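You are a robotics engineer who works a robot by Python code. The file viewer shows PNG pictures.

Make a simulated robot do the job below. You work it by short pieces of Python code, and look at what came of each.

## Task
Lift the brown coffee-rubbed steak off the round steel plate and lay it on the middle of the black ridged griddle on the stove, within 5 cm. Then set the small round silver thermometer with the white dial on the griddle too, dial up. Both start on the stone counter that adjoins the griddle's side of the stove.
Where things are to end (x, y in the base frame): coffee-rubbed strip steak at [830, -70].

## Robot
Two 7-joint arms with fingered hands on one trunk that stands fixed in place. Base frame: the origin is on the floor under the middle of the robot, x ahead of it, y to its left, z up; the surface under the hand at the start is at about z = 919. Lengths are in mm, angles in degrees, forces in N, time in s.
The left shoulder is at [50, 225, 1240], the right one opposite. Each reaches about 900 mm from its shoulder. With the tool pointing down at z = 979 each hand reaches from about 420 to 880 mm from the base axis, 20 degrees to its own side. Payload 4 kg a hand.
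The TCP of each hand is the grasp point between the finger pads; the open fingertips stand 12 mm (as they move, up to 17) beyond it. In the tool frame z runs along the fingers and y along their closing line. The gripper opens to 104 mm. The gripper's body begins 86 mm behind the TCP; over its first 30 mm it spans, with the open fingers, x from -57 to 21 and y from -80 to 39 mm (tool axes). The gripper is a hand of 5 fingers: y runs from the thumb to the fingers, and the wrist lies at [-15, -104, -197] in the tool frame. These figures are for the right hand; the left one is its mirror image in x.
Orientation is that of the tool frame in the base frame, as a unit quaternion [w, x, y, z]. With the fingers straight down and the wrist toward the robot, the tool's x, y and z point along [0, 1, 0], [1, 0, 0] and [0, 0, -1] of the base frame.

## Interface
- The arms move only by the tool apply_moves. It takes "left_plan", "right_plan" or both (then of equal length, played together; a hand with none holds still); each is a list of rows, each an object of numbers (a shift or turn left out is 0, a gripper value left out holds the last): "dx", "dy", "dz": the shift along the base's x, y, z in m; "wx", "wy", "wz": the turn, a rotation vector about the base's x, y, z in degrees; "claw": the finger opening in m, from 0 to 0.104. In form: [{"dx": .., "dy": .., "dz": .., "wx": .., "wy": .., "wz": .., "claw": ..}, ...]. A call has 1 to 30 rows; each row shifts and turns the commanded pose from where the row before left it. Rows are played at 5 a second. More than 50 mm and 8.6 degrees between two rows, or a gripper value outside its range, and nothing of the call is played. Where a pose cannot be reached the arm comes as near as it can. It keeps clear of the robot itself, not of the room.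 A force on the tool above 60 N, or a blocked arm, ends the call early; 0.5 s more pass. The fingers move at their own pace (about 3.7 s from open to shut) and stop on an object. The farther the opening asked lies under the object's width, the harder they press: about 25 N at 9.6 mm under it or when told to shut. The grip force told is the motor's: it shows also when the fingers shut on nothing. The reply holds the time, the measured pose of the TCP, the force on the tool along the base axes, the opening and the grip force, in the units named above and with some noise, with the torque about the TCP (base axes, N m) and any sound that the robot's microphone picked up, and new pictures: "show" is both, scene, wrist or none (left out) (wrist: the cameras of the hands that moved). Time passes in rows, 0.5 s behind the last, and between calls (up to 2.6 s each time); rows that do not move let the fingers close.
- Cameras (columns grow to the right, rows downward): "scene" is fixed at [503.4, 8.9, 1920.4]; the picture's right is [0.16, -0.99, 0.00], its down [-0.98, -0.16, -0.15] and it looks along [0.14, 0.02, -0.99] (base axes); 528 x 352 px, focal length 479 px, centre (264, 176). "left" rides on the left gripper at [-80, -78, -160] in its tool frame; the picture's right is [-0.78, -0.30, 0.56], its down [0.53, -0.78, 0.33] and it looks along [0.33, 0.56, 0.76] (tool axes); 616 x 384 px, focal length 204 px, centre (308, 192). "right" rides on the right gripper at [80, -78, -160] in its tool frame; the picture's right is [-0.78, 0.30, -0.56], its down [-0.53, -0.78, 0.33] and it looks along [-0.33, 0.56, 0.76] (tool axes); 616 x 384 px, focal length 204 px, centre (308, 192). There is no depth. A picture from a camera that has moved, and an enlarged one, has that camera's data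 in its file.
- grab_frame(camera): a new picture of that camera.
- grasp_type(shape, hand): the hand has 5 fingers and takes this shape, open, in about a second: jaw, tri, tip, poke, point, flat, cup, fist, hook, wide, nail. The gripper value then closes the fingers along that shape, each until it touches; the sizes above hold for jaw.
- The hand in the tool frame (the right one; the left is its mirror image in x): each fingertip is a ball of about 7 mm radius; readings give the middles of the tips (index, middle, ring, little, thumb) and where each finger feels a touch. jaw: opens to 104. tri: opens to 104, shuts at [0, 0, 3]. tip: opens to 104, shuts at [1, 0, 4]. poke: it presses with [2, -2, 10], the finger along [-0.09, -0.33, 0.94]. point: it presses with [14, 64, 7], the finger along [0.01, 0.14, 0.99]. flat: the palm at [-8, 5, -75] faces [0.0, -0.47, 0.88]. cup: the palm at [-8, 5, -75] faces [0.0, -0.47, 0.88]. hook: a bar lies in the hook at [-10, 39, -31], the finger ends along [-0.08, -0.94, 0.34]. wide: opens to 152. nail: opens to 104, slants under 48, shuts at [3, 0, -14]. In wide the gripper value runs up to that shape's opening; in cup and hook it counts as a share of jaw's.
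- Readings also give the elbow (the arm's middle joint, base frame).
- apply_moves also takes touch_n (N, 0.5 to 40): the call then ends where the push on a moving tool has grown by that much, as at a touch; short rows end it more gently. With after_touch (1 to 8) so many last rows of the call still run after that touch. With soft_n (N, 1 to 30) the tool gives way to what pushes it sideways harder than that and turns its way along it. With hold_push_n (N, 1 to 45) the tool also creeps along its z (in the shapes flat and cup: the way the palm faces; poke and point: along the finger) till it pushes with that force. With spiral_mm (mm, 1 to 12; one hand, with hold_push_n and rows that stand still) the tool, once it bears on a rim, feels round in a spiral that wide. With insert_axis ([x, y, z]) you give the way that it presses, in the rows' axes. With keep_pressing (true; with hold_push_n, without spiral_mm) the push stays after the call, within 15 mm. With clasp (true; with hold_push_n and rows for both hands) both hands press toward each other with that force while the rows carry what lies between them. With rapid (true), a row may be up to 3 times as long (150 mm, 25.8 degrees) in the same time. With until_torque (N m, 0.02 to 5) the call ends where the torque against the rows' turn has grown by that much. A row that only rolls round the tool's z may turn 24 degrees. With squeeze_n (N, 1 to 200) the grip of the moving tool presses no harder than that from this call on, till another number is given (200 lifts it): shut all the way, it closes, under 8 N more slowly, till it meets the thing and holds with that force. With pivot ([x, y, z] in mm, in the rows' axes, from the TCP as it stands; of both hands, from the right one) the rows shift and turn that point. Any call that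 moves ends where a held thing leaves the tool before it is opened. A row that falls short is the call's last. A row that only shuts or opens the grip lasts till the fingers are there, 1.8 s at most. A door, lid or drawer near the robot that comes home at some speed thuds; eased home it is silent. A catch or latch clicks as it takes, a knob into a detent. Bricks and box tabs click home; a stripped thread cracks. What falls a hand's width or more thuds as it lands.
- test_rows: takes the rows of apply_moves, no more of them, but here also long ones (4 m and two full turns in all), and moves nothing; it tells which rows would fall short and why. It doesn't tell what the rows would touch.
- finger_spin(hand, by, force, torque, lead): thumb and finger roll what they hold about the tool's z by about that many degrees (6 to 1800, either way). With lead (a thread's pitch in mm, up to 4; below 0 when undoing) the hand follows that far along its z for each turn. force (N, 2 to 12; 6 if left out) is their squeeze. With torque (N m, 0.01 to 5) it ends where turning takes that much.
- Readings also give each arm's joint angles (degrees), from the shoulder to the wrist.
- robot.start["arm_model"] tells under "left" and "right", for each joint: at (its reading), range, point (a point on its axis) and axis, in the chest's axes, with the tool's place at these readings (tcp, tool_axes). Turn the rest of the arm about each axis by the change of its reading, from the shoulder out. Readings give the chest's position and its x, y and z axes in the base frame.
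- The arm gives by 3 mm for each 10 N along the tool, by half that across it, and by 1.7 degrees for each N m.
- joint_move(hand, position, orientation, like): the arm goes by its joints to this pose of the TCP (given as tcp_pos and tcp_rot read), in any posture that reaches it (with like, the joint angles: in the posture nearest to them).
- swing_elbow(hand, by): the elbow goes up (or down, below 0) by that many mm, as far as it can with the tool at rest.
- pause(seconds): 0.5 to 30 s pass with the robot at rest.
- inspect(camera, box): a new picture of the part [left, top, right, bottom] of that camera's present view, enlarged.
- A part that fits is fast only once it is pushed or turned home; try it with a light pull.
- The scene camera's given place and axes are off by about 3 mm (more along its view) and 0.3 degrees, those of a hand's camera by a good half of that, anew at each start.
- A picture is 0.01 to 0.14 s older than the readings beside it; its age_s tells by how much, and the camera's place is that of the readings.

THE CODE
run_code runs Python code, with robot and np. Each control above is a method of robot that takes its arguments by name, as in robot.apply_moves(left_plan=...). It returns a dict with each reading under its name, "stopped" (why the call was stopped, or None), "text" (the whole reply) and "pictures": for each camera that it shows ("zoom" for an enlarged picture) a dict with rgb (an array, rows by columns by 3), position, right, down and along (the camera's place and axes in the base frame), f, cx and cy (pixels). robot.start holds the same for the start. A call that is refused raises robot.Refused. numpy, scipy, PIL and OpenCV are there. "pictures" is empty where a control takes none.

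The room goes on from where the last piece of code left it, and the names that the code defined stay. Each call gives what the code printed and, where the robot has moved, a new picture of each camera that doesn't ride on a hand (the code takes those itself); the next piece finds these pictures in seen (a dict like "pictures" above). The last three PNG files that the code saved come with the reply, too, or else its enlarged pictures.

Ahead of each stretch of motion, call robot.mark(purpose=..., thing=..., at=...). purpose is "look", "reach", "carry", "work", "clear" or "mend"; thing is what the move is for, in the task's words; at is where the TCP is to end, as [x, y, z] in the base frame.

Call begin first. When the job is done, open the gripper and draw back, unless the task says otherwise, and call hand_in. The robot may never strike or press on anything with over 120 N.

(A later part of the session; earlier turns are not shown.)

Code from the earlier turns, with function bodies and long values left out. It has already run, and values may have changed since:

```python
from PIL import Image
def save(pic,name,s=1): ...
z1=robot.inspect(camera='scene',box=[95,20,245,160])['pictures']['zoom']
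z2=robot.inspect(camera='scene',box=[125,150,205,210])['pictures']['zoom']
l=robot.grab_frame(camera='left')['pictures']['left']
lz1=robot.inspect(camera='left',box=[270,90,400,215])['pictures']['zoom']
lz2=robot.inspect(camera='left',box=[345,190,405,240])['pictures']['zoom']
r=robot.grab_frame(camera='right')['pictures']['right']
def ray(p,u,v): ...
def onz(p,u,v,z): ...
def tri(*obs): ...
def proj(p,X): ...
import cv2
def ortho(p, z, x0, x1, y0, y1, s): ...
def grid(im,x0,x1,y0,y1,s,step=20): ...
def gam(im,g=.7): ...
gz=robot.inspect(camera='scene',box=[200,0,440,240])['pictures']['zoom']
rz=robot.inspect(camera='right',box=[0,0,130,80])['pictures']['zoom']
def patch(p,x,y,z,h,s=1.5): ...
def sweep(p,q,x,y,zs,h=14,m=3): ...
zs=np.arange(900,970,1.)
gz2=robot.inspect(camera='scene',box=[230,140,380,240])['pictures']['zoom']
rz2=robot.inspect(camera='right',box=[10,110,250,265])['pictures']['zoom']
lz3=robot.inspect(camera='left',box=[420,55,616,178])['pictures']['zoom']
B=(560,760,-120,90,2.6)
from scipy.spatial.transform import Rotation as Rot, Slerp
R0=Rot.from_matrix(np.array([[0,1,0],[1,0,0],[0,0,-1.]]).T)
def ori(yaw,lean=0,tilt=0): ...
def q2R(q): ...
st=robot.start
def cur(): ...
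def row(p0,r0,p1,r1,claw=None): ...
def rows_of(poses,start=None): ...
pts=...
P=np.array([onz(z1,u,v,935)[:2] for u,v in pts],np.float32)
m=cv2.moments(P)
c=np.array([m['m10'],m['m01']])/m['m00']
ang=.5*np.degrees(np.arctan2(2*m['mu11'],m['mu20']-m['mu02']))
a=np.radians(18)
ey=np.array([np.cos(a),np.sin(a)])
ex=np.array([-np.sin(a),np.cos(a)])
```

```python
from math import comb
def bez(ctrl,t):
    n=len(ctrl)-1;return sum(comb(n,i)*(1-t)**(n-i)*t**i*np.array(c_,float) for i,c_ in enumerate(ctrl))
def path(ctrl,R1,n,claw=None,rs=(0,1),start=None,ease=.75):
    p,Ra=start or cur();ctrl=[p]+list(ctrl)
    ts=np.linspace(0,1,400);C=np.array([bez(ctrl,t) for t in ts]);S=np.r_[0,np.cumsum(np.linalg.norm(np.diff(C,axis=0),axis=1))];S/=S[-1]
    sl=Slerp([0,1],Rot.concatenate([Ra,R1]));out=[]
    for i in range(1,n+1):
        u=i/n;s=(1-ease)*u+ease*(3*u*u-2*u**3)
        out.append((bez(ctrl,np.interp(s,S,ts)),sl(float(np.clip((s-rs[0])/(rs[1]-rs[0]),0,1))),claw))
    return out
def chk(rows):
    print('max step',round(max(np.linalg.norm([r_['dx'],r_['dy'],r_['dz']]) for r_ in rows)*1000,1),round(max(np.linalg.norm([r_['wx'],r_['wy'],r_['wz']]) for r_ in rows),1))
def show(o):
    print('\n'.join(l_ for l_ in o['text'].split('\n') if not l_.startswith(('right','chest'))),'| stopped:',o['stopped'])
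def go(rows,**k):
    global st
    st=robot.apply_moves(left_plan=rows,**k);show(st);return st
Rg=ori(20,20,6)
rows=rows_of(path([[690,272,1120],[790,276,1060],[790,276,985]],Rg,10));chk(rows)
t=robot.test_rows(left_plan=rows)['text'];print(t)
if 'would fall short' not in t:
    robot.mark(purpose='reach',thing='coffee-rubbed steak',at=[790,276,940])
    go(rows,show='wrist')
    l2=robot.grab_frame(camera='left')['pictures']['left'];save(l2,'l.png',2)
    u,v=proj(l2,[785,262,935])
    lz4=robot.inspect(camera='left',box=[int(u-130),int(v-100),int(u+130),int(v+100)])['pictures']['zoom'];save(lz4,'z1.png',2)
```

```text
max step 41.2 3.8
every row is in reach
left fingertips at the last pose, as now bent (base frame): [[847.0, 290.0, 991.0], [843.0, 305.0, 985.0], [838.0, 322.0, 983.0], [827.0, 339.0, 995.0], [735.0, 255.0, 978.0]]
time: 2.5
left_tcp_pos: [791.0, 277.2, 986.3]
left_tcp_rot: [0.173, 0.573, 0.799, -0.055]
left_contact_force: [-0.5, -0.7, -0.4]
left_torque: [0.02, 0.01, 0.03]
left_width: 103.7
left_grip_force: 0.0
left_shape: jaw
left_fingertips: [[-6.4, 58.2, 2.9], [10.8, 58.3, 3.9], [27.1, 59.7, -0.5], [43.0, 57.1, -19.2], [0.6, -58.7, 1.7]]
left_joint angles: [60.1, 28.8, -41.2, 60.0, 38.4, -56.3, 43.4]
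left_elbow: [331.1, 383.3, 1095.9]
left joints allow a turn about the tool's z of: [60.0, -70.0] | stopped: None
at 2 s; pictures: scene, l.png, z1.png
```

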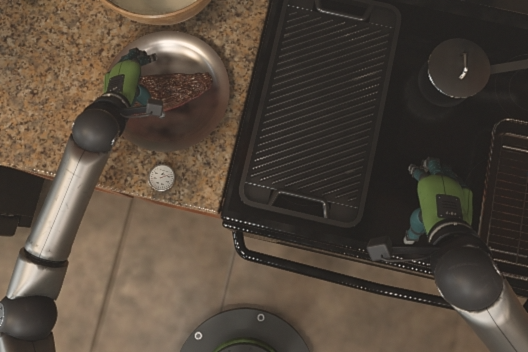

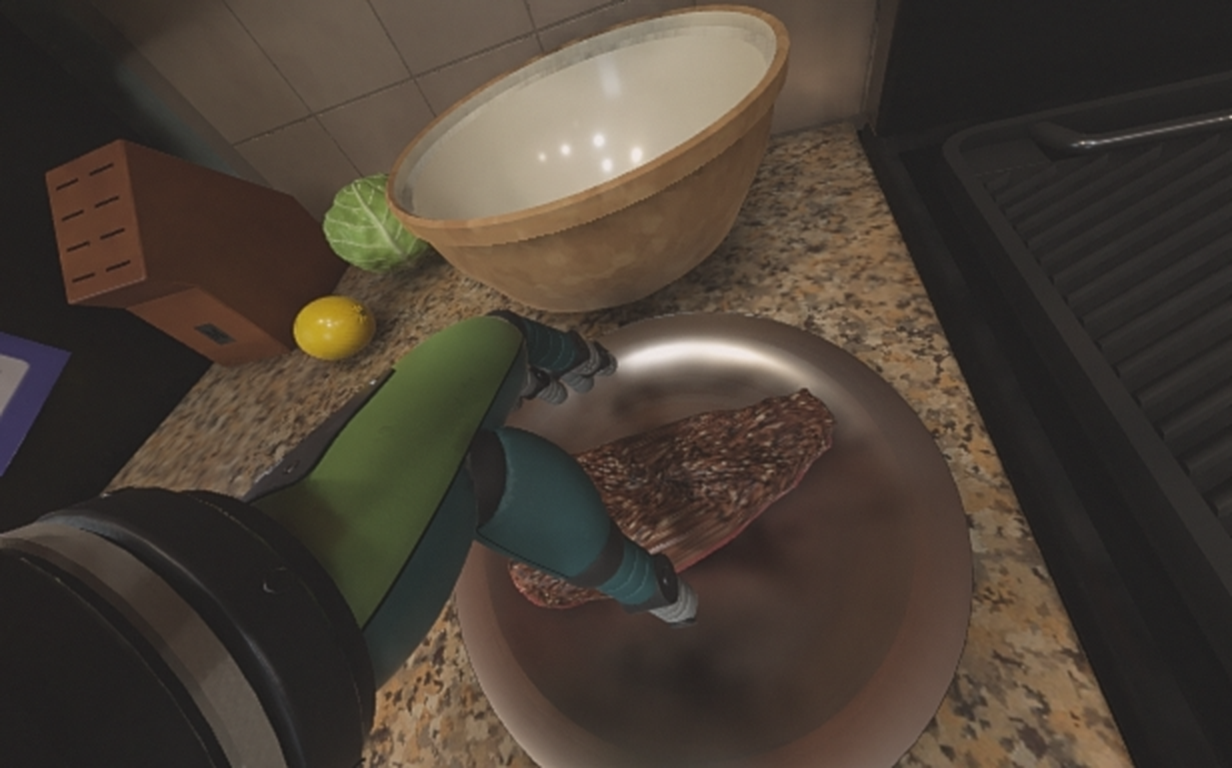

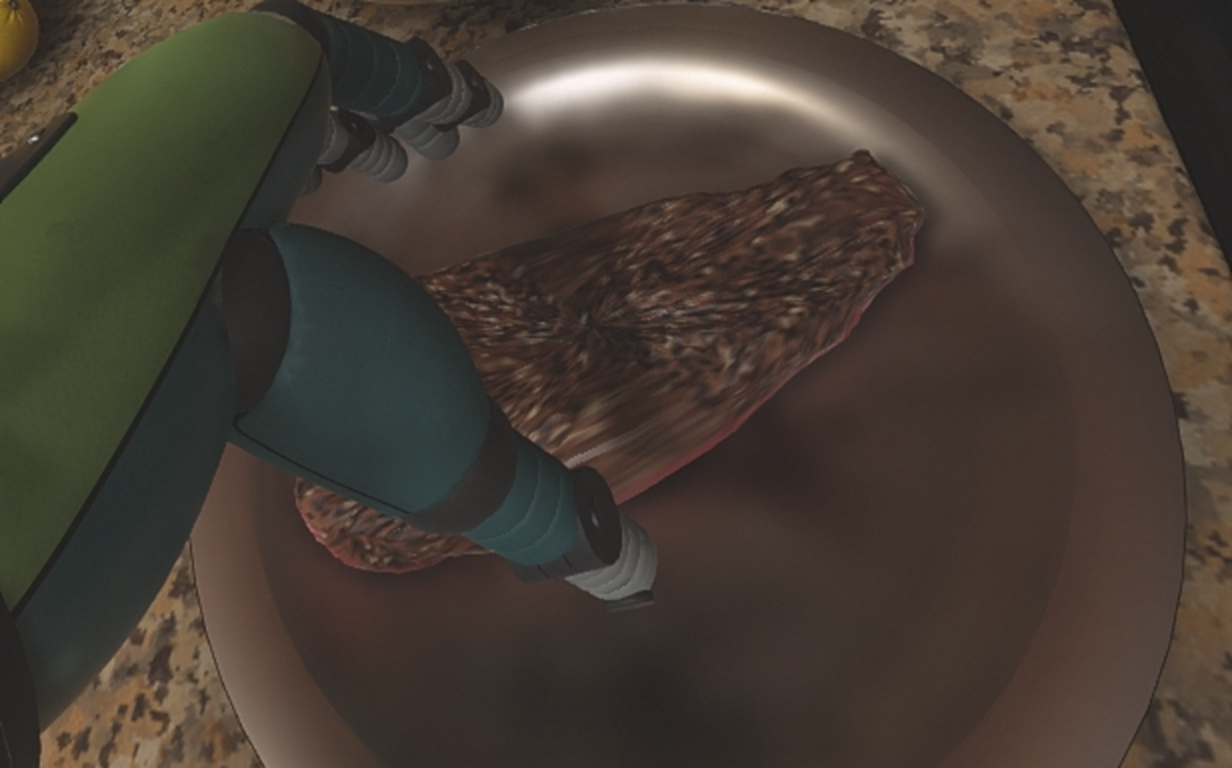

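```python
print('counter')
for xy in [(700,135),(890,140),(850,122)]: print(xy,sweep(l,l2,*xy,zs),sweep(z1,l2,*xy,zs))
print('steak')
for xy in [(815,230),(800,240),(795,265),(810,270),(775,270),(785,285),(815,290)]: print(xy,sweep(lz1,lz4,*xy,zs,h=8),sweep(z1,lz4,*xy,zs,h=8))
B=(710,870,160,370,2.5)
for z in (921,927):
    Image.fromarray(np.vstack([np.hstack([grid(gam(ortho(q,z,*B)),*B) for q in qq]) for qq in ((z1,lz1),(lz4,rz))])).save(f'o{z}.png')
print('low corner',tri((rz,815/2,331/2),(lz4,913/2,263/2)),tri((rz,556/2,284/2),(lz4,845/2,338/2)))
```

```text
counter
(700, 135) ((array([700.1, 135.3, 912.7]), [0.3, 0.3]), 0.51) ((array([700.3, 134.7, 914.5]), [0.5, 0.5]), 0.61)
(890, 140) ((array([889.3, 140.2, 910.6]), [0.1, 0.1]), 0.73) ((array([890.5, 140.4, 916.9]), [0.6, 0.6]), 0.81)
(850, 122) ((array([850.5, 121.9, 911.6]), [0.1, 0.1]), 0.55) ((array([850.5, 122.3, 916.2]), [0.7, 0.7]), 0.82)
steak
(815, 230) ((array([814.8, 230.7, 947.1]), [0.7, 0.7]), 0.74) ((array([815.8, 230.7, 952.3]), [0.5, 0.5]), 0.89)
(800, 240) ((array([799.6, 240.7, 950.4]), [0.7, 0.7]), 0.8) ((array([801. , 240.9, 955.8]), [0.5, 0.5]), 0.89)
(795, 265) ((array([794.3, 265.5, 947.9]), [0.7, 0.7]), 0.75) ((array([795.6, 265.8, 956.2]), [0.3, 0.3]), 0.7)
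(810, 270) ((array([809.1, 270.3, 949. ]), [0.5, 0.5]), 0.84) ((array([810.1, 270.2, 958.8]), [0.2, 0.2]), 0.81)
(775, 270) ((array([773.8, 270.4, 948.5]), [0.7, 0.7]), 0.9) ((array([776.2, 271.3, 961.3]), [0.3, 0.3]), 0.87)
(785, 285) ((array([784.2, 285.2, 948.1]), [0.5, 0.5]), 0.78) ((array([784.7, 284.8, 959.8]), [0.0, 0.0]), 0.87)
(815, 290) ((array([815.1, 290.6, 948.2]), [0.6, 0.6]), 0.85) ((array([814.3, 289.4, 955.9]), [0.0, 0.0]), 0.79)
low corner (array([820.5, 177.6, 926.1]), [0.2, 0.2]) (array([799.5, 199.6, 924. ]), [0.2, 0.2])
at 2 s; pictures: o921.png, o927.png
```

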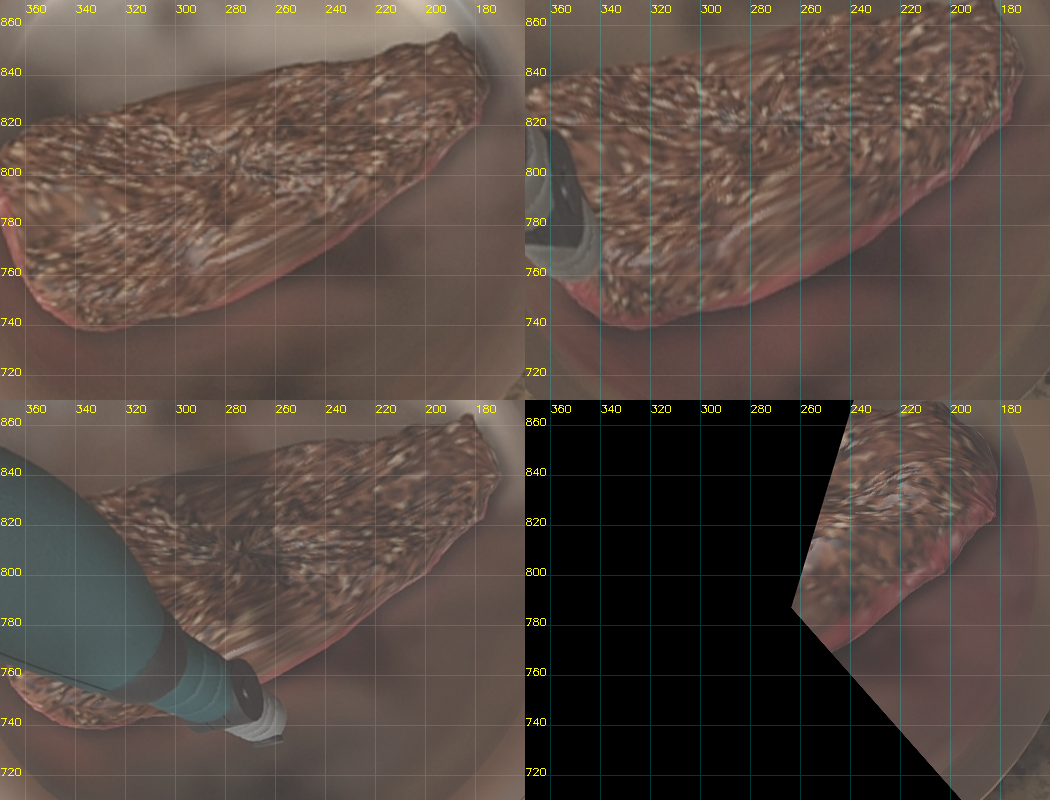

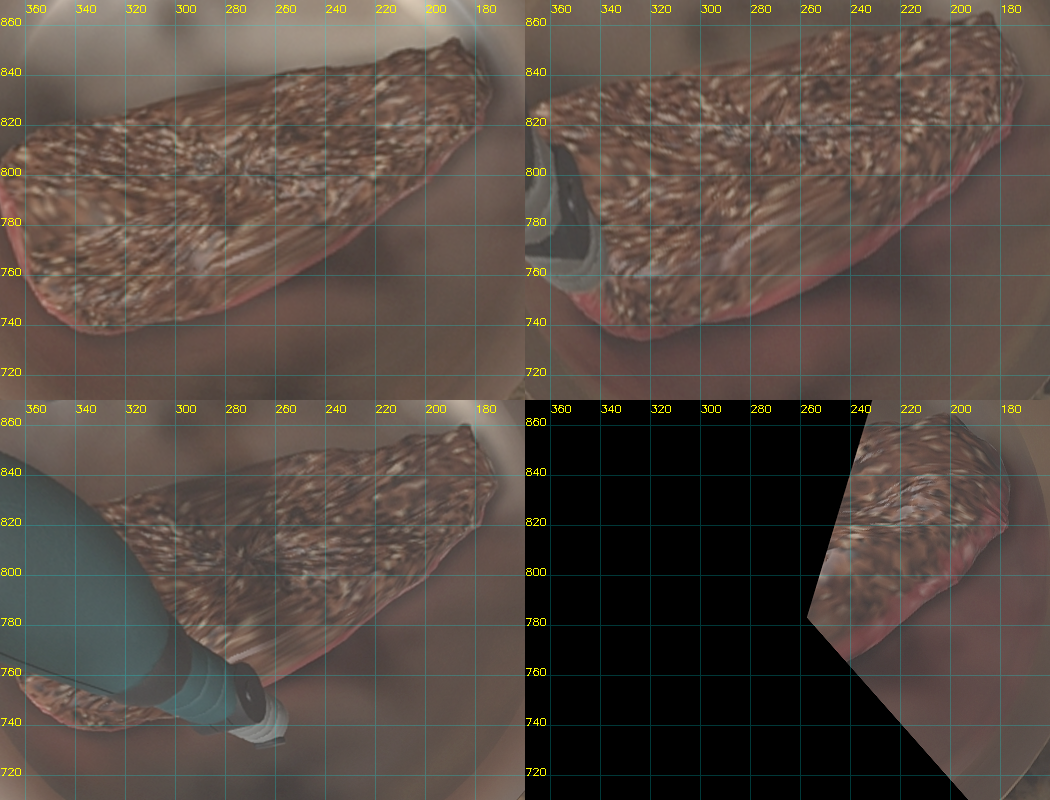

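```python
robot.mark(purpose='reach',thing='coffee-rubbed steak',at=[791,277,937])
p0,_=cur()
rows=rows_of(path([[791.5,277,937.5]],Rg,5,start=(p0,Rg)),start=(p0,Rg));chk(rows)
go(rows,touch_n=4)
if st['left_tcp_pos'][2]<942:
    go([dict(claw=0.066),dict(),dict()],squeeze_n=20,show='wrist')
l3=robot.grab_frame(camera='left')['pictures']['left']
save(robot.inspect(camera='left',box=[200,130,480,340])['pictures']['zoom'],'z1.png',2)
save(robot.inspect(camera='scene',box=[95,20,245,160])['pictures']['zoom'],'z2.png',2)
```

```text
max step 13.3 0.0
time: 4.9
left_tcp_pos: [789.6, 276.5, 937.5]
left_tcp_rot: [0.172, 0.572, 0.8, -0.054]
left_contact_force: [-0.3, 0.3, 0.4]
left_torque: [0.0, 0.01, 0.0]
left_width: 103.7
left_grip_force: 0.1
left_shape: jaw
left_fingertips: [[-6.4, 58.2, 2.9], [10.8, 58.3, 3.9], [27.1, 59.7, -0.5], [43.0, 57.1, -19.2], [0.6, -58.7, 1.7]]
left_joint angles: [56.7, 27.4, -41.2, 56.8, 37.1, -50.9, 42.8]
left_elbow: [322.0, 378.0, 1077.2]
left joints allow a turn about the tool's z of: [60.0, -60.0] | stopped: None
time: 6.8
left_tcp_pos: [789.9, 276.5, 937.7]
left_tcp_rot: [0.172, 0.573, 0.8, -0.054]
left_contact_force: [0.8, 0.9, -0.4]
left_mean force: [0.92, 0.09, -0.01]
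left_torque: [0.05, -0.04, 0.02]
left_width: 57.8
left_grip_force: 1.9
left_shape: jaw
left_fingertips: [[-5.9, 35.0, 4.5], [11.7, 36.1, 3.5], [27.8, 37.2, -0.2], [43.3, 34.3, -12.6], [-1.9, -38.4, 2.9]]
left_joint angles: [56.7, 27.4, -41.3, 56.8, 37.1, -50.9, 42.8]
left_elbow: [322.0, 378.0, 1077.2]
left joints allow a turn about the tool's z of: [60.0, -60.0] | stopped: None
at 7 s; pictures: scene, z1.png, z2.png
```

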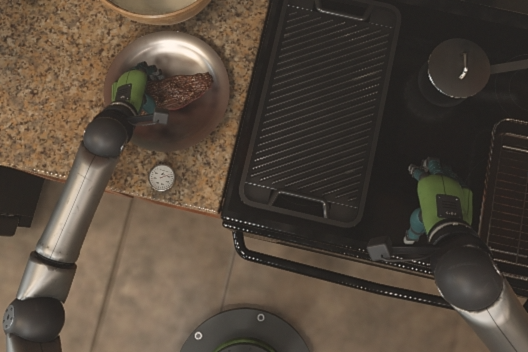

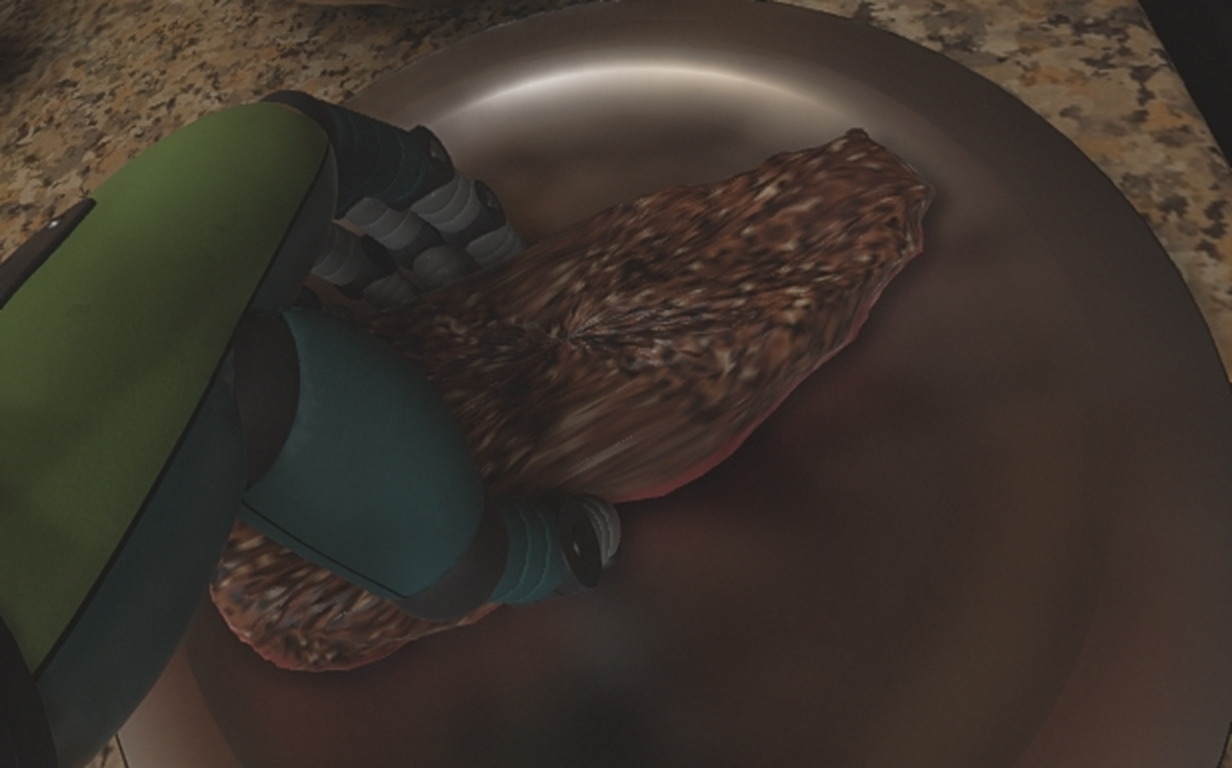

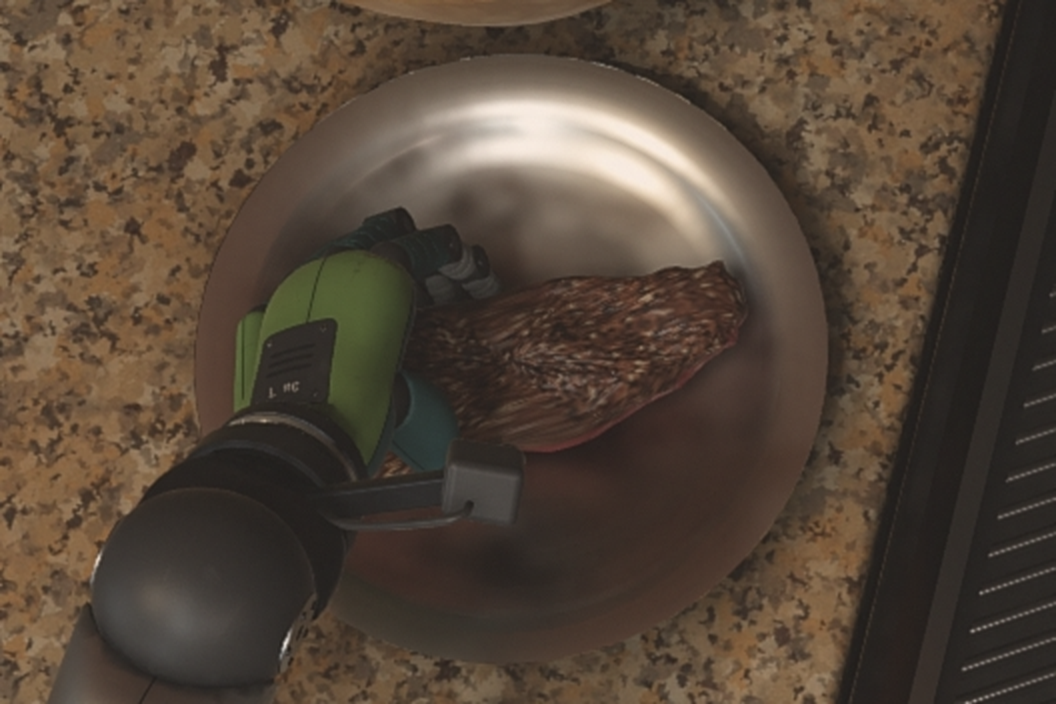

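```python
go([dict(claw=0.030),dict()],squeeze_n=14)
save(robot.inspect(camera='left',box=[200,130,480,340])['pictures']['zoom'],'z1.png',2)
save(robot.inspect(camera='scene',box=[95,20,245,160])['pictures']['zoom'],'z2.png',2)
```

```text
time: 8.0
left_tcp_pos: [789.8, 276.2, 937.8]
left_tcp_rot: [0.173, 0.574, 0.799, -0.054]
left_contact_force: [0.0, 0.2, 1.0]
left_mean force: [0.79, 0.1, -0.08]
left_torque: [0.01, -0.08, -0.06]
left_width: 48.6
left_grip_force: 14.2
left_shape: jaw
left_fingertips: [[-5.8, 30.0, 4.6], [11.1, 33.0, 3.7], [27.1, 36.1, 0.1], [43.0, 31.8, -13.0], [-2.2, -31.5, 2.2]]
left_joint angles: [56.7, 27.4, -41.3, 56.8, 37.1, -50.9, 42.7]
left_elbow: [322.0, 378.0, 1077.2]
left joints allow a turn about the tool's z of: [60.0, -60.0] | stopped: None
at 8 s; pictures: scene, z1.png, z2.png
```

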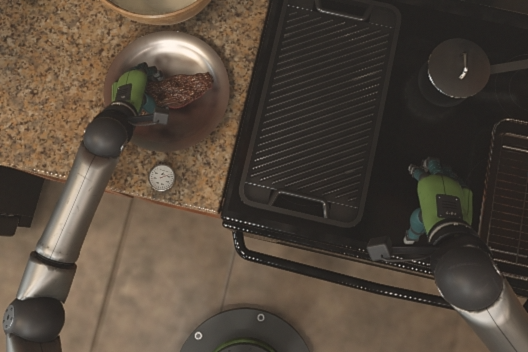

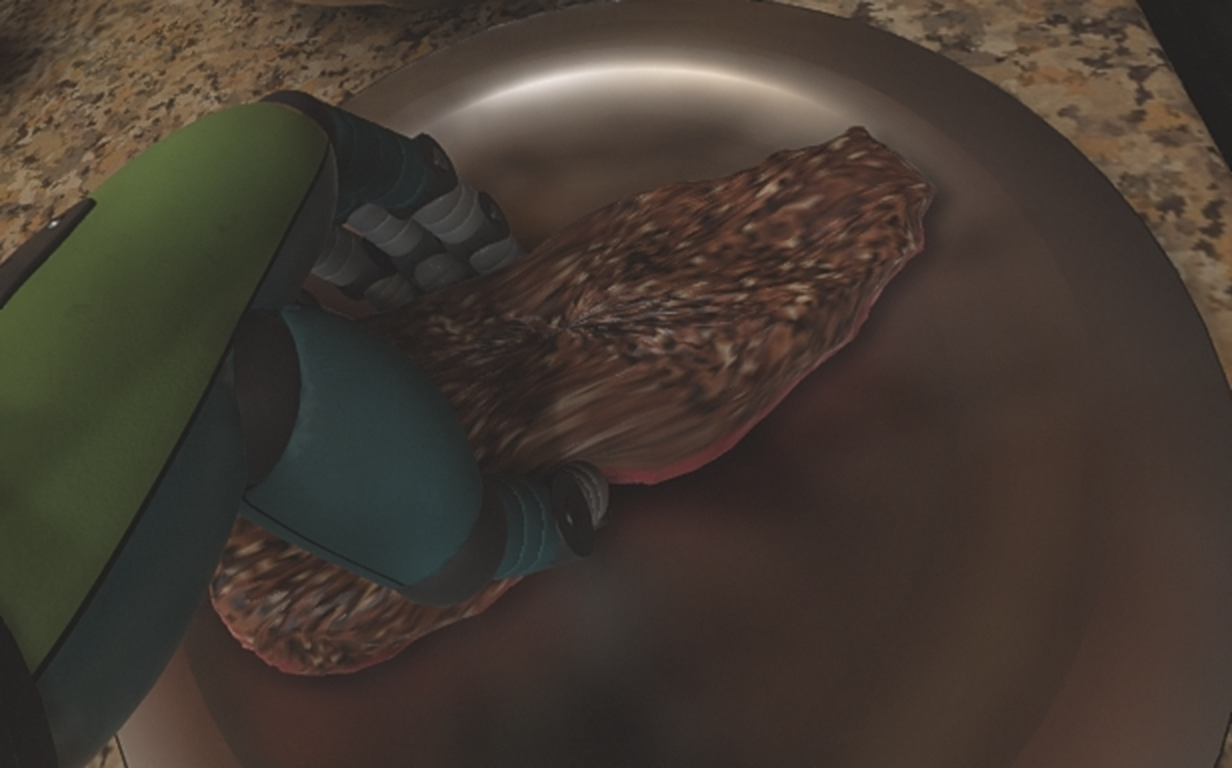

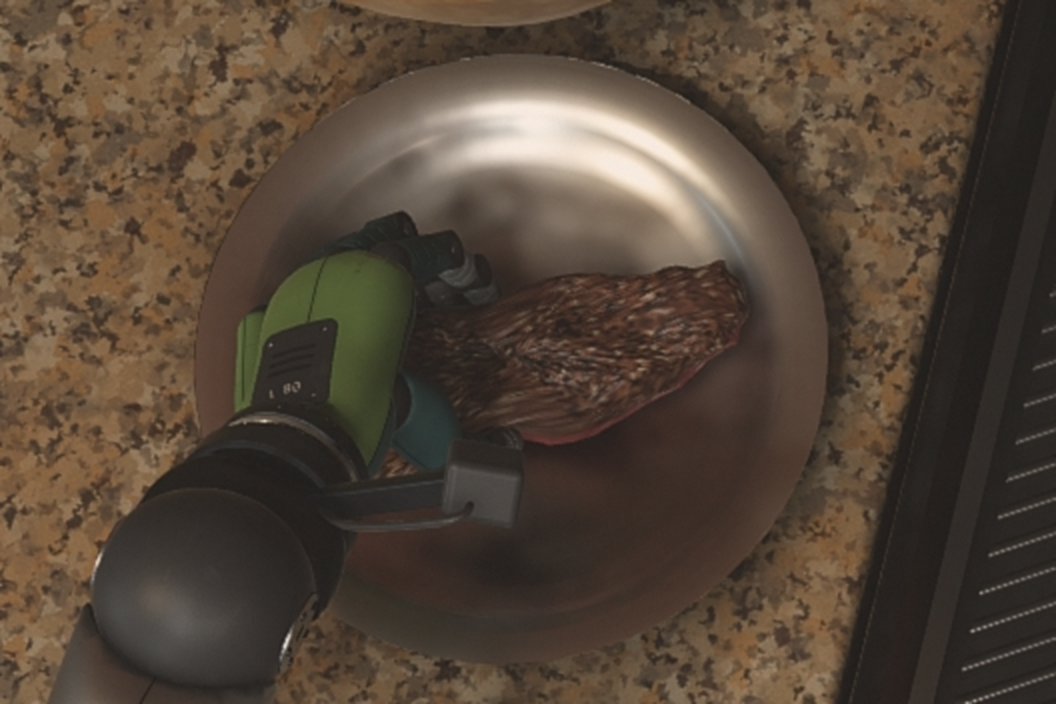

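```python
robot.mark(purpose='carry',thing='coffee-rubbed steak',at=[812,-60,955])
p0,_=cur()
rows=rows_of(path([[790,276,975],[790,270,1000]],Rg,6,start=(p0,Rg)),start=(p0,Rg));chk(rows)
go(rows)
l4=robot.inspect(camera='left',box=[200,130,480,340])['pictures']['zoom'];save(l4,'z1.png',2)
s4=robot.inspect(camera='scene',box=[85,10,245,160])['pictures']['zoom'];save(s4,'z2.png',2)
r4=robot.inspect(camera='right',box=[0,0,160,100])['pictures']['zoom'];save(r4,'z3.png',1.5)
```

```text
max step 13.9 0.0
time: 9.7
left_tcp_pos: [791.9, 270.9, 999.6]
left_tcp_rot: [0.172, 0.572, 0.8, -0.055]
left_contact_force: [0.4, -0.5, -3.2]
left_torque: [-0.01, 0.02, -0.04]
left_width: 43.7
left_grip_force: 13.9
left_shape: jaw
left_fingertips: [[-6.3, 27.6, 4.4], [11.2, 29.3, 3.9], [26.9, 34.6, 0.4], [42.7, 31.6, -11.5], [-1.7, -30.5, 3.4]]
left_joint angles: [61.2, 28.7, -41.4, 61.1, 38.3, -58.1, 44.2]
left_elbow: [331.2, 380.0, 1102.9]
left joints allow a turn about the tool's z of: [60.0, -70.0] | stopped: None
at 11 s; pictures: scene, z1.png, z2.png, z3.png
```

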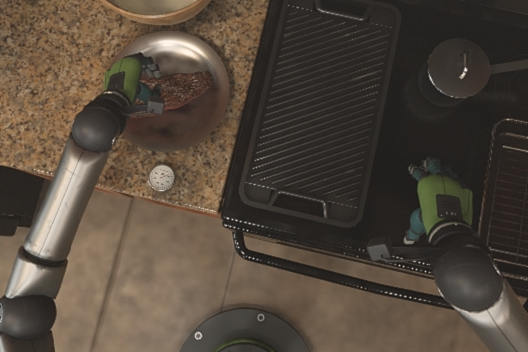

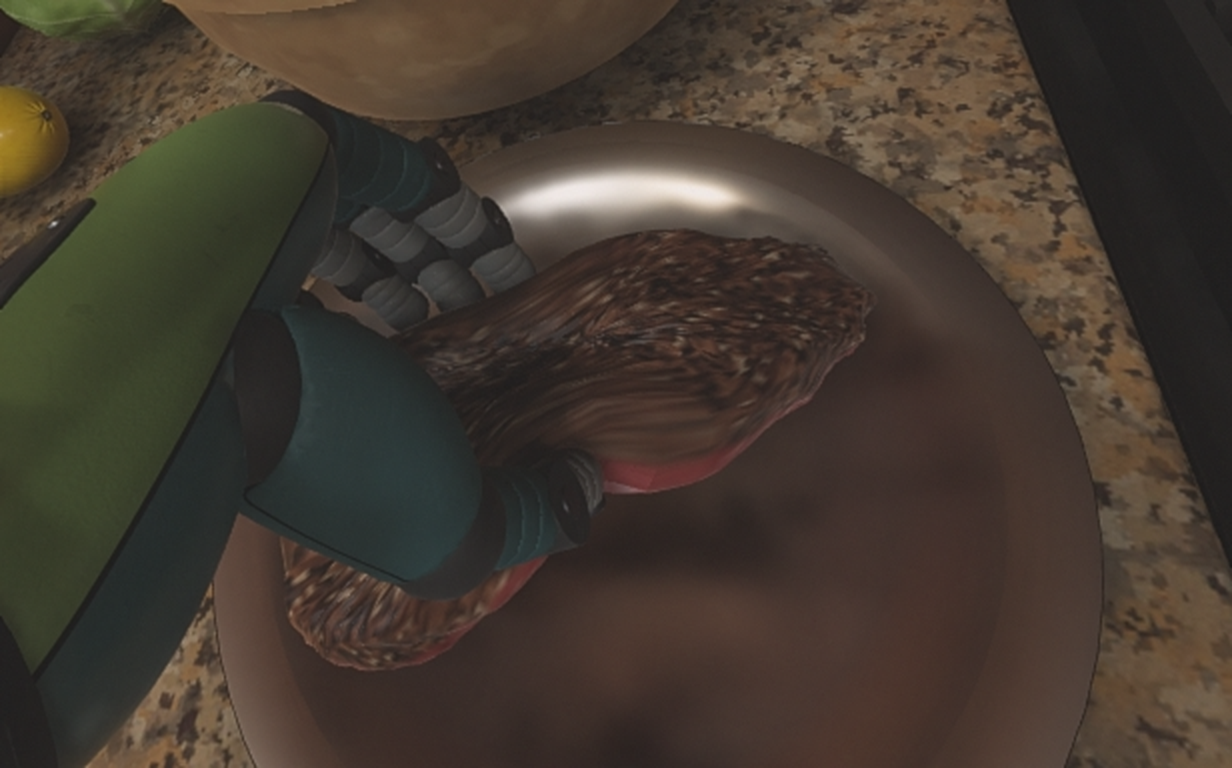

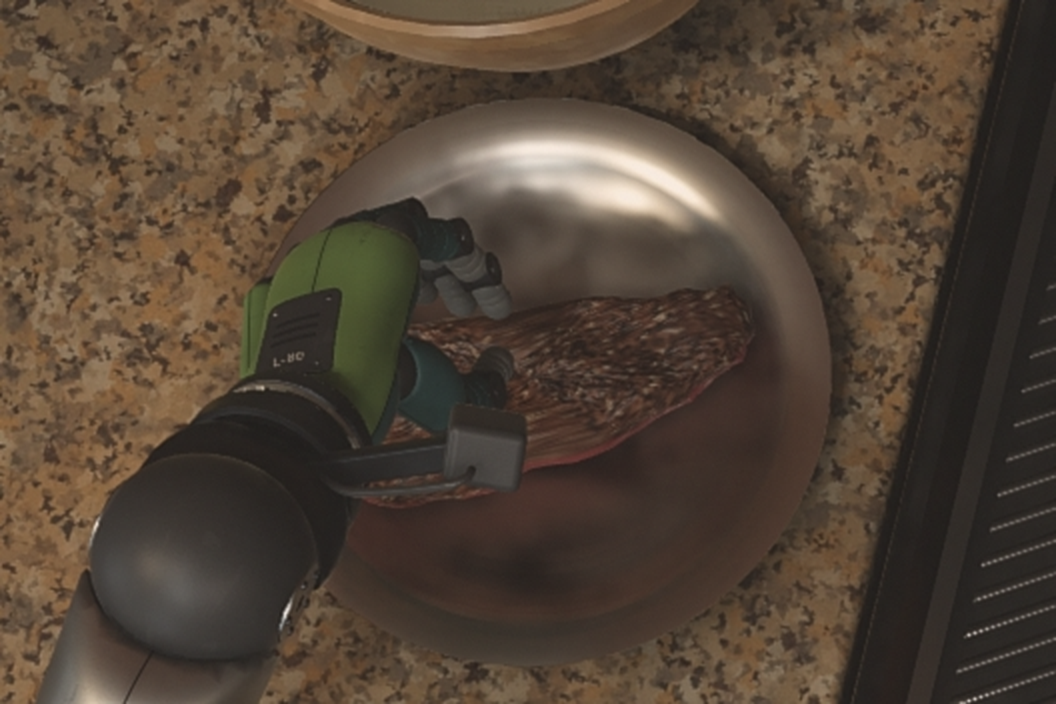

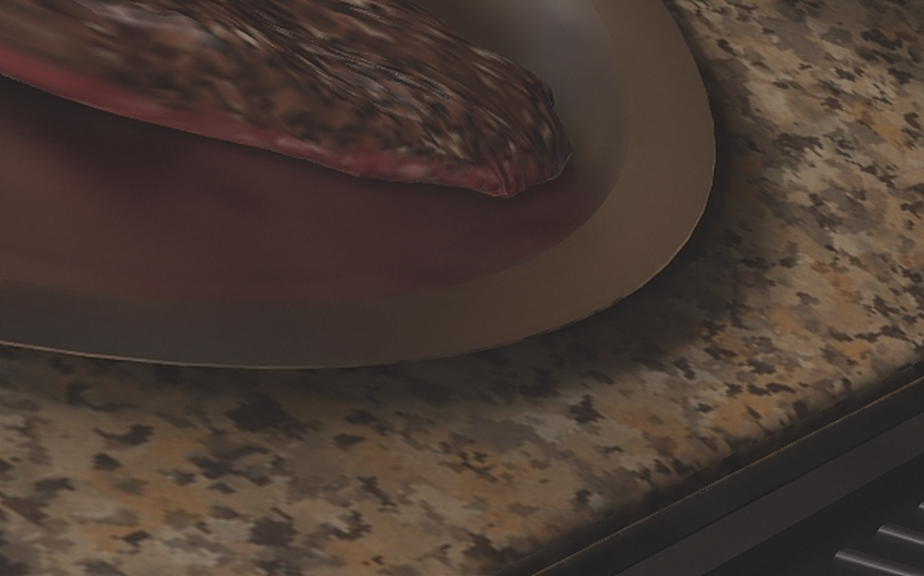

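```python
o=robot.inspect(camera='left',box=[200,130,480,340]);l5=o['pictures']['zoom'];save(l5,'z1.png',2);print(o['text'])
s5=robot.inspect(camera='scene',box=[95,20,245,160])['pictures']['zoom']
B=(700,880,150,380,3)
Image.fromarray(np.vstack([np.hstack([grid(gam(ortho(q,z,*B)),*B) for q,z in qq]) for qq in (((z1,925),(s5,925)),((l5,925),(l5,942)))])).save('o1.png')
```

```text
1.83 times; it has an f, cx and cy of its own
at 11 s; pictures: z1.png, o1.png
```

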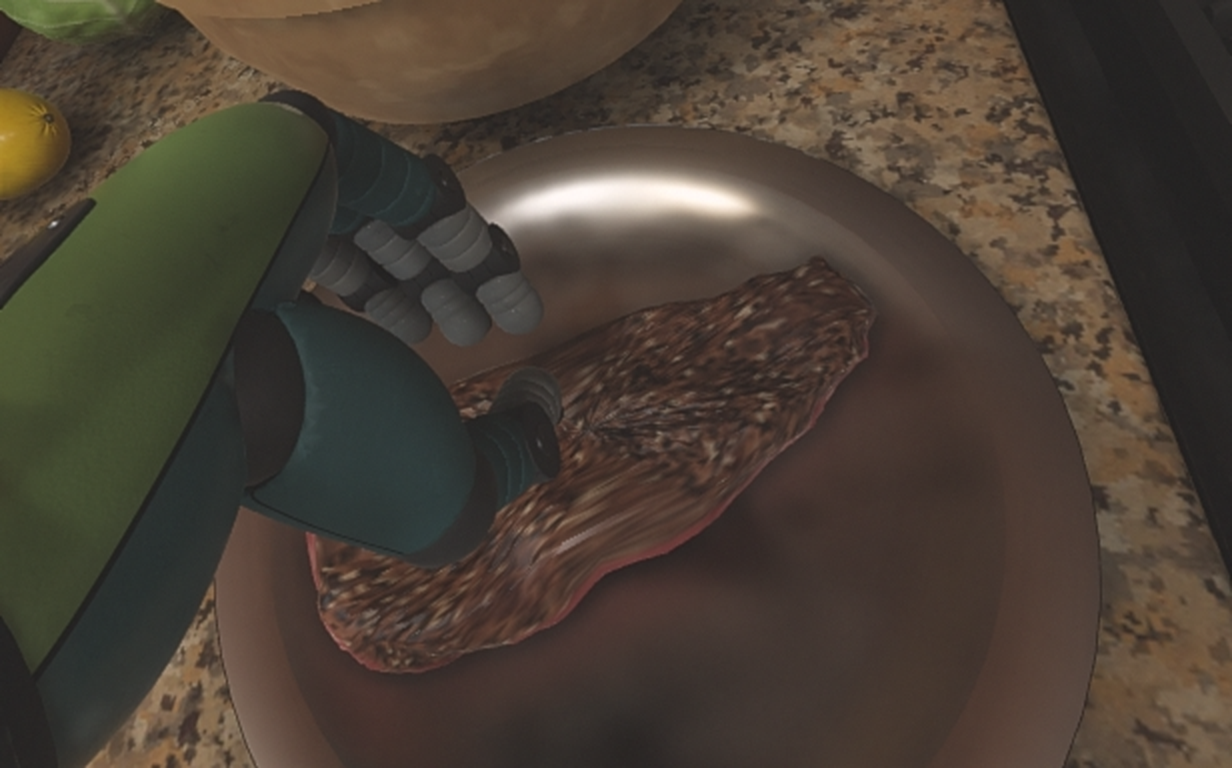

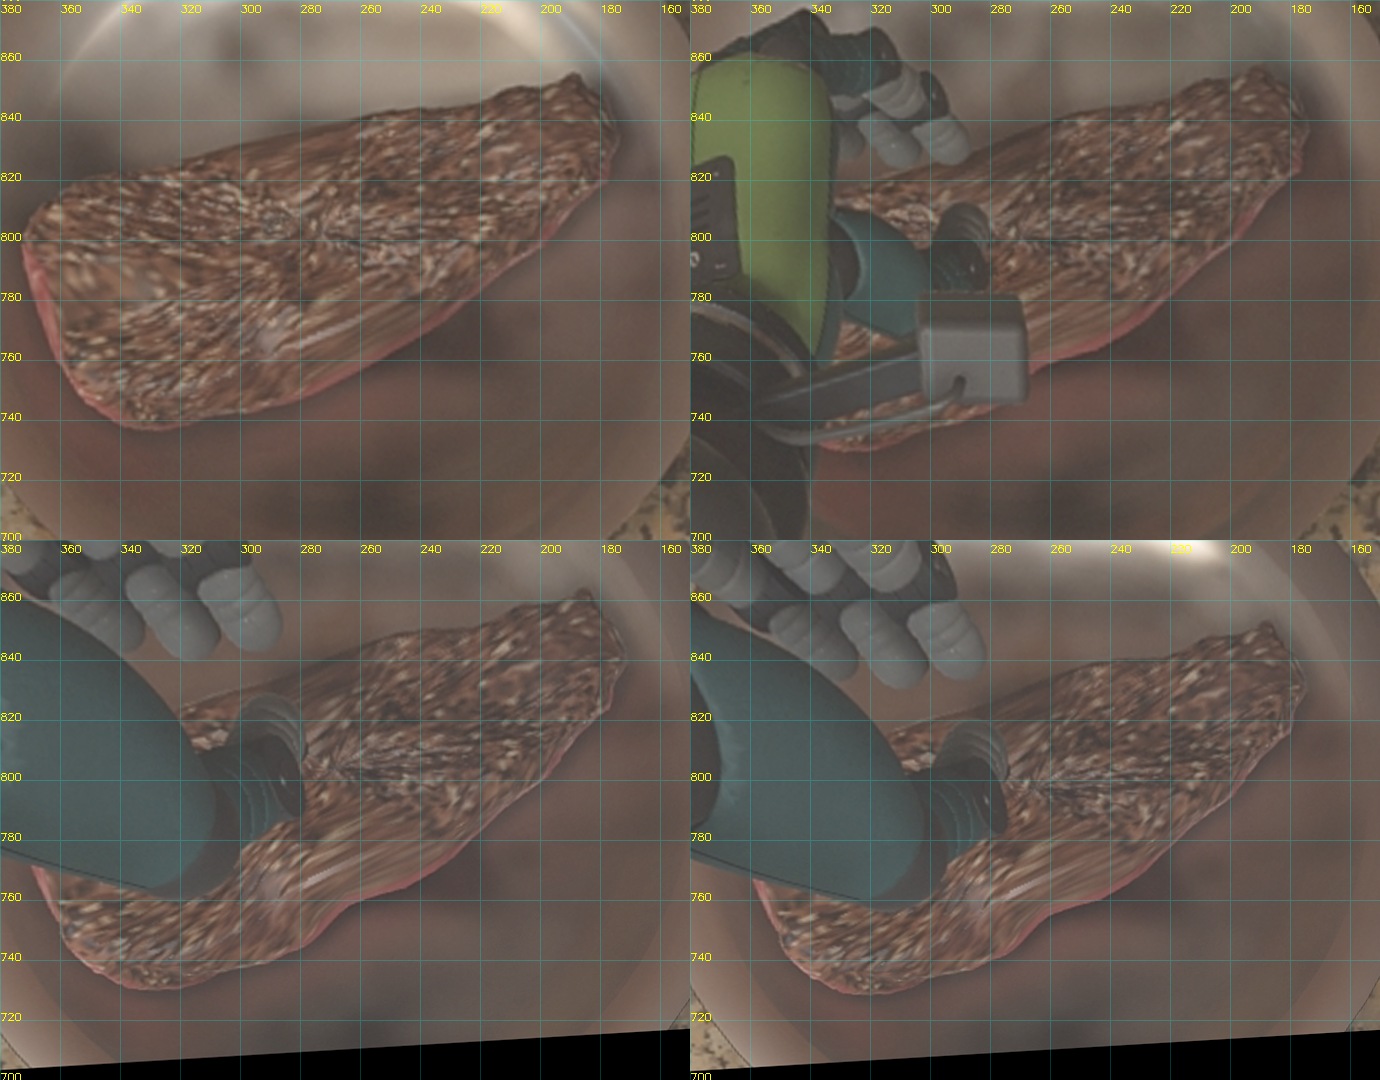

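```python
Rg2=ori(22,9,2)
for tips in ([[-6.4,58.2,2.9],[10.8,58.3,3.9],[27.1,59.7,-.5],[43,57.1,-19.2],[.6,-58.7,1.7]],[[-5.9,35,4.5],[11.7,36.1,3.5],[27.8,37.2,-.2],[43.3,34.3,-12.6],[-1.9,-38.4,2.9]]):
    print(Rg2.apply(tips)[:,2].round(1))
robot.mark(purpose='mend',thing='coffee-rubbed steak',at=[793,269,929])
rows=rows_of(path([[793,269,968]],Rg2,10,claw=0.098));chk(rows)
go(rows)
if st['left_width']>90:
    p0,_=cur()
    go(rows_of([([793,269,z],Rg2) for z in (958,948,940,935,932,930,928.5,927,925.5,924)],start=(np.array([793,269,p0[2]]),Rg2)),touch_n=3)
l6=robot.inspect(camera='left',box=[200,130,480,340])['pictures']['zoom'];save(l6,'z1.png',2)
```

```text
[ 0.2 -3.5 -1.7 14.2 -3.8]
[-2.3 -4.  -2.9  6.9 -3.9]
max step 4.3 1.6
time: 13.6
left_tcp_pos: [792.0, 267.9, 968.1]
left_tcp_rot: [0.075, 0.558, 0.826, -0.031]
left_contact_force: [-0.5, 0.0, 0.2]
left_torque: [0.01, 0.03, 0.0]
left_width: 96.9
left_grip_force: 0.1
left_shape: jaw
left_fingertips: [[-5.8, 54.8, 3.8], [10.6, 56.3, 3.7], [27.8, 57.7, 0.2], [41.7, 54.3, -18.0], [0.5, -55.5, 3.5]]
left_joint angles: [65.3, 22.9, -46.4, 51.9, 32.2, -64.3, 44.5]
left_elbow: [356.9, 347.8, 1116.7]
left joints allow a turn about the tool's z of: [60.0, -50.0] | stopped: None
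time: 16.3
left_tcp_pos: [791.7, 266.7, 929.0]
left_tcp_rot: [0.074, 0.558, 0.826, -0.03]
left_contact_force: [-0.1, 0.5, 0.2]
left_torque: [0.0, 0.01, 0.03]
left_width: 97.3
left_grip_force: 0.0
left_shape: jaw
left_fingertips: [[-5.8, 54.8, 3.8], [10.6, 56.3, 3.7], [27.8, 57.7, 0.2], [41.7, 54.3, -18.0], [-0.2, -56.6, 1.9]]
left_touch: [-, [14.6, 59.4, 12.1], -, -, -]
left_joint angles: [62.8, 21.8, -46.5, 49.0, 30.8, -59.9, 44.7]
left_elbow: [348.2, 342.6, 1102.2]
left joints allow a turn about the tool's z of: [50.0, -40.0]
stopped in row 9 (left hand): the force on the tool changed by as much as was asked; the commanded pose now lies on the row's line, as far along as the tool got | stopped: stopped in row 9 (left hand): the force on the tool changed by as much as was asked; the commanded pose now lies on the row's line, as far along as the tool got
at 16 s; pictures: scene, z1.png
```

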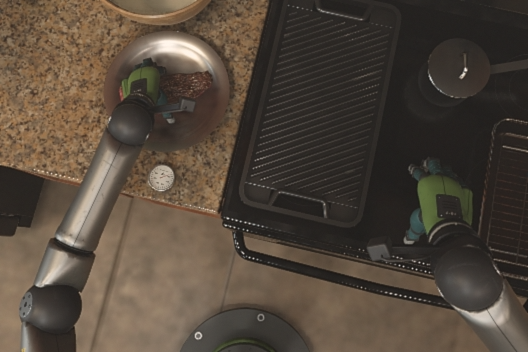

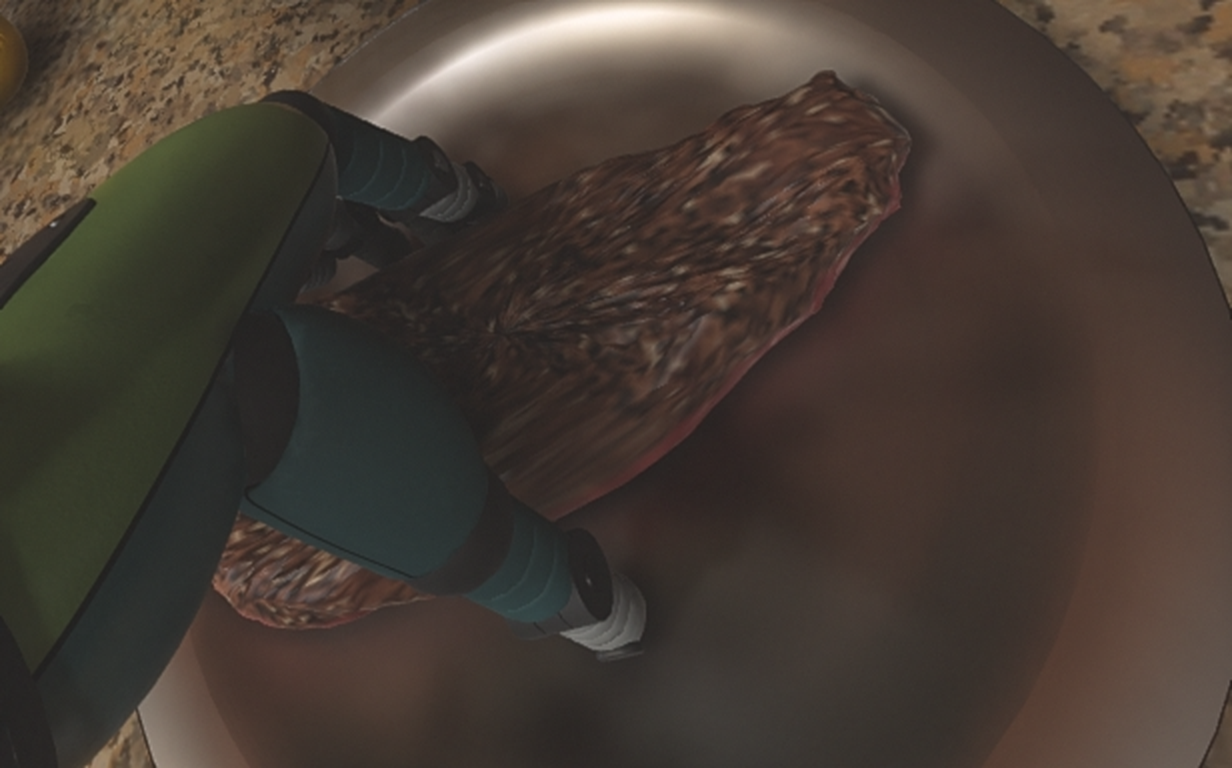

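```python
go([dict(claw=0.020),dict(),dict(),dict()],squeeze_n=17)
l7=robot.inspect(camera='left',box=[200,130,480,340])['pictures']['zoom'];save(l7,'z1.png',2)
save(robot.inspect(camera='scene',box=[95,20,245,160])['pictures']['zoom'],'z2.png',2)
```

```text
time: 18.8
left_tcp_pos: [792.2, 268.2, 930.9]
left_tcp_rot: [0.073, 0.559, 0.826, -0.029]
left_contact_force: [1.6, 1.1, 2.4]
left_mean force: [0.56, 0.12, 2.12]
left_torque: [0.11, -0.12, -0.1]
left_width: 36.7
left_grip_force: 17.5
left_shape: jaw
left_fingertips: [[-5.9, 19.5, 3.9], [10.8, 19.7, 3.4], [27.3, 22.5, 1.2], [44.4, 22.5, -11.6], [-3.9, -34.8, 2.8]]
left_touch: [-, [16.2, 17.1, 10.9], -, -, -]
left_joint angles: [62.9, 21.8, -46.5, 49.1, 30.8, -59.9, 44.5]
left_elbow: [346.2, 339.7, 1103.7]
left joints allow a turn about the tool's z of: [50.0, -40.0] | stopped: None
at 19 s; pictures: scene, z1.png, z2.png
```

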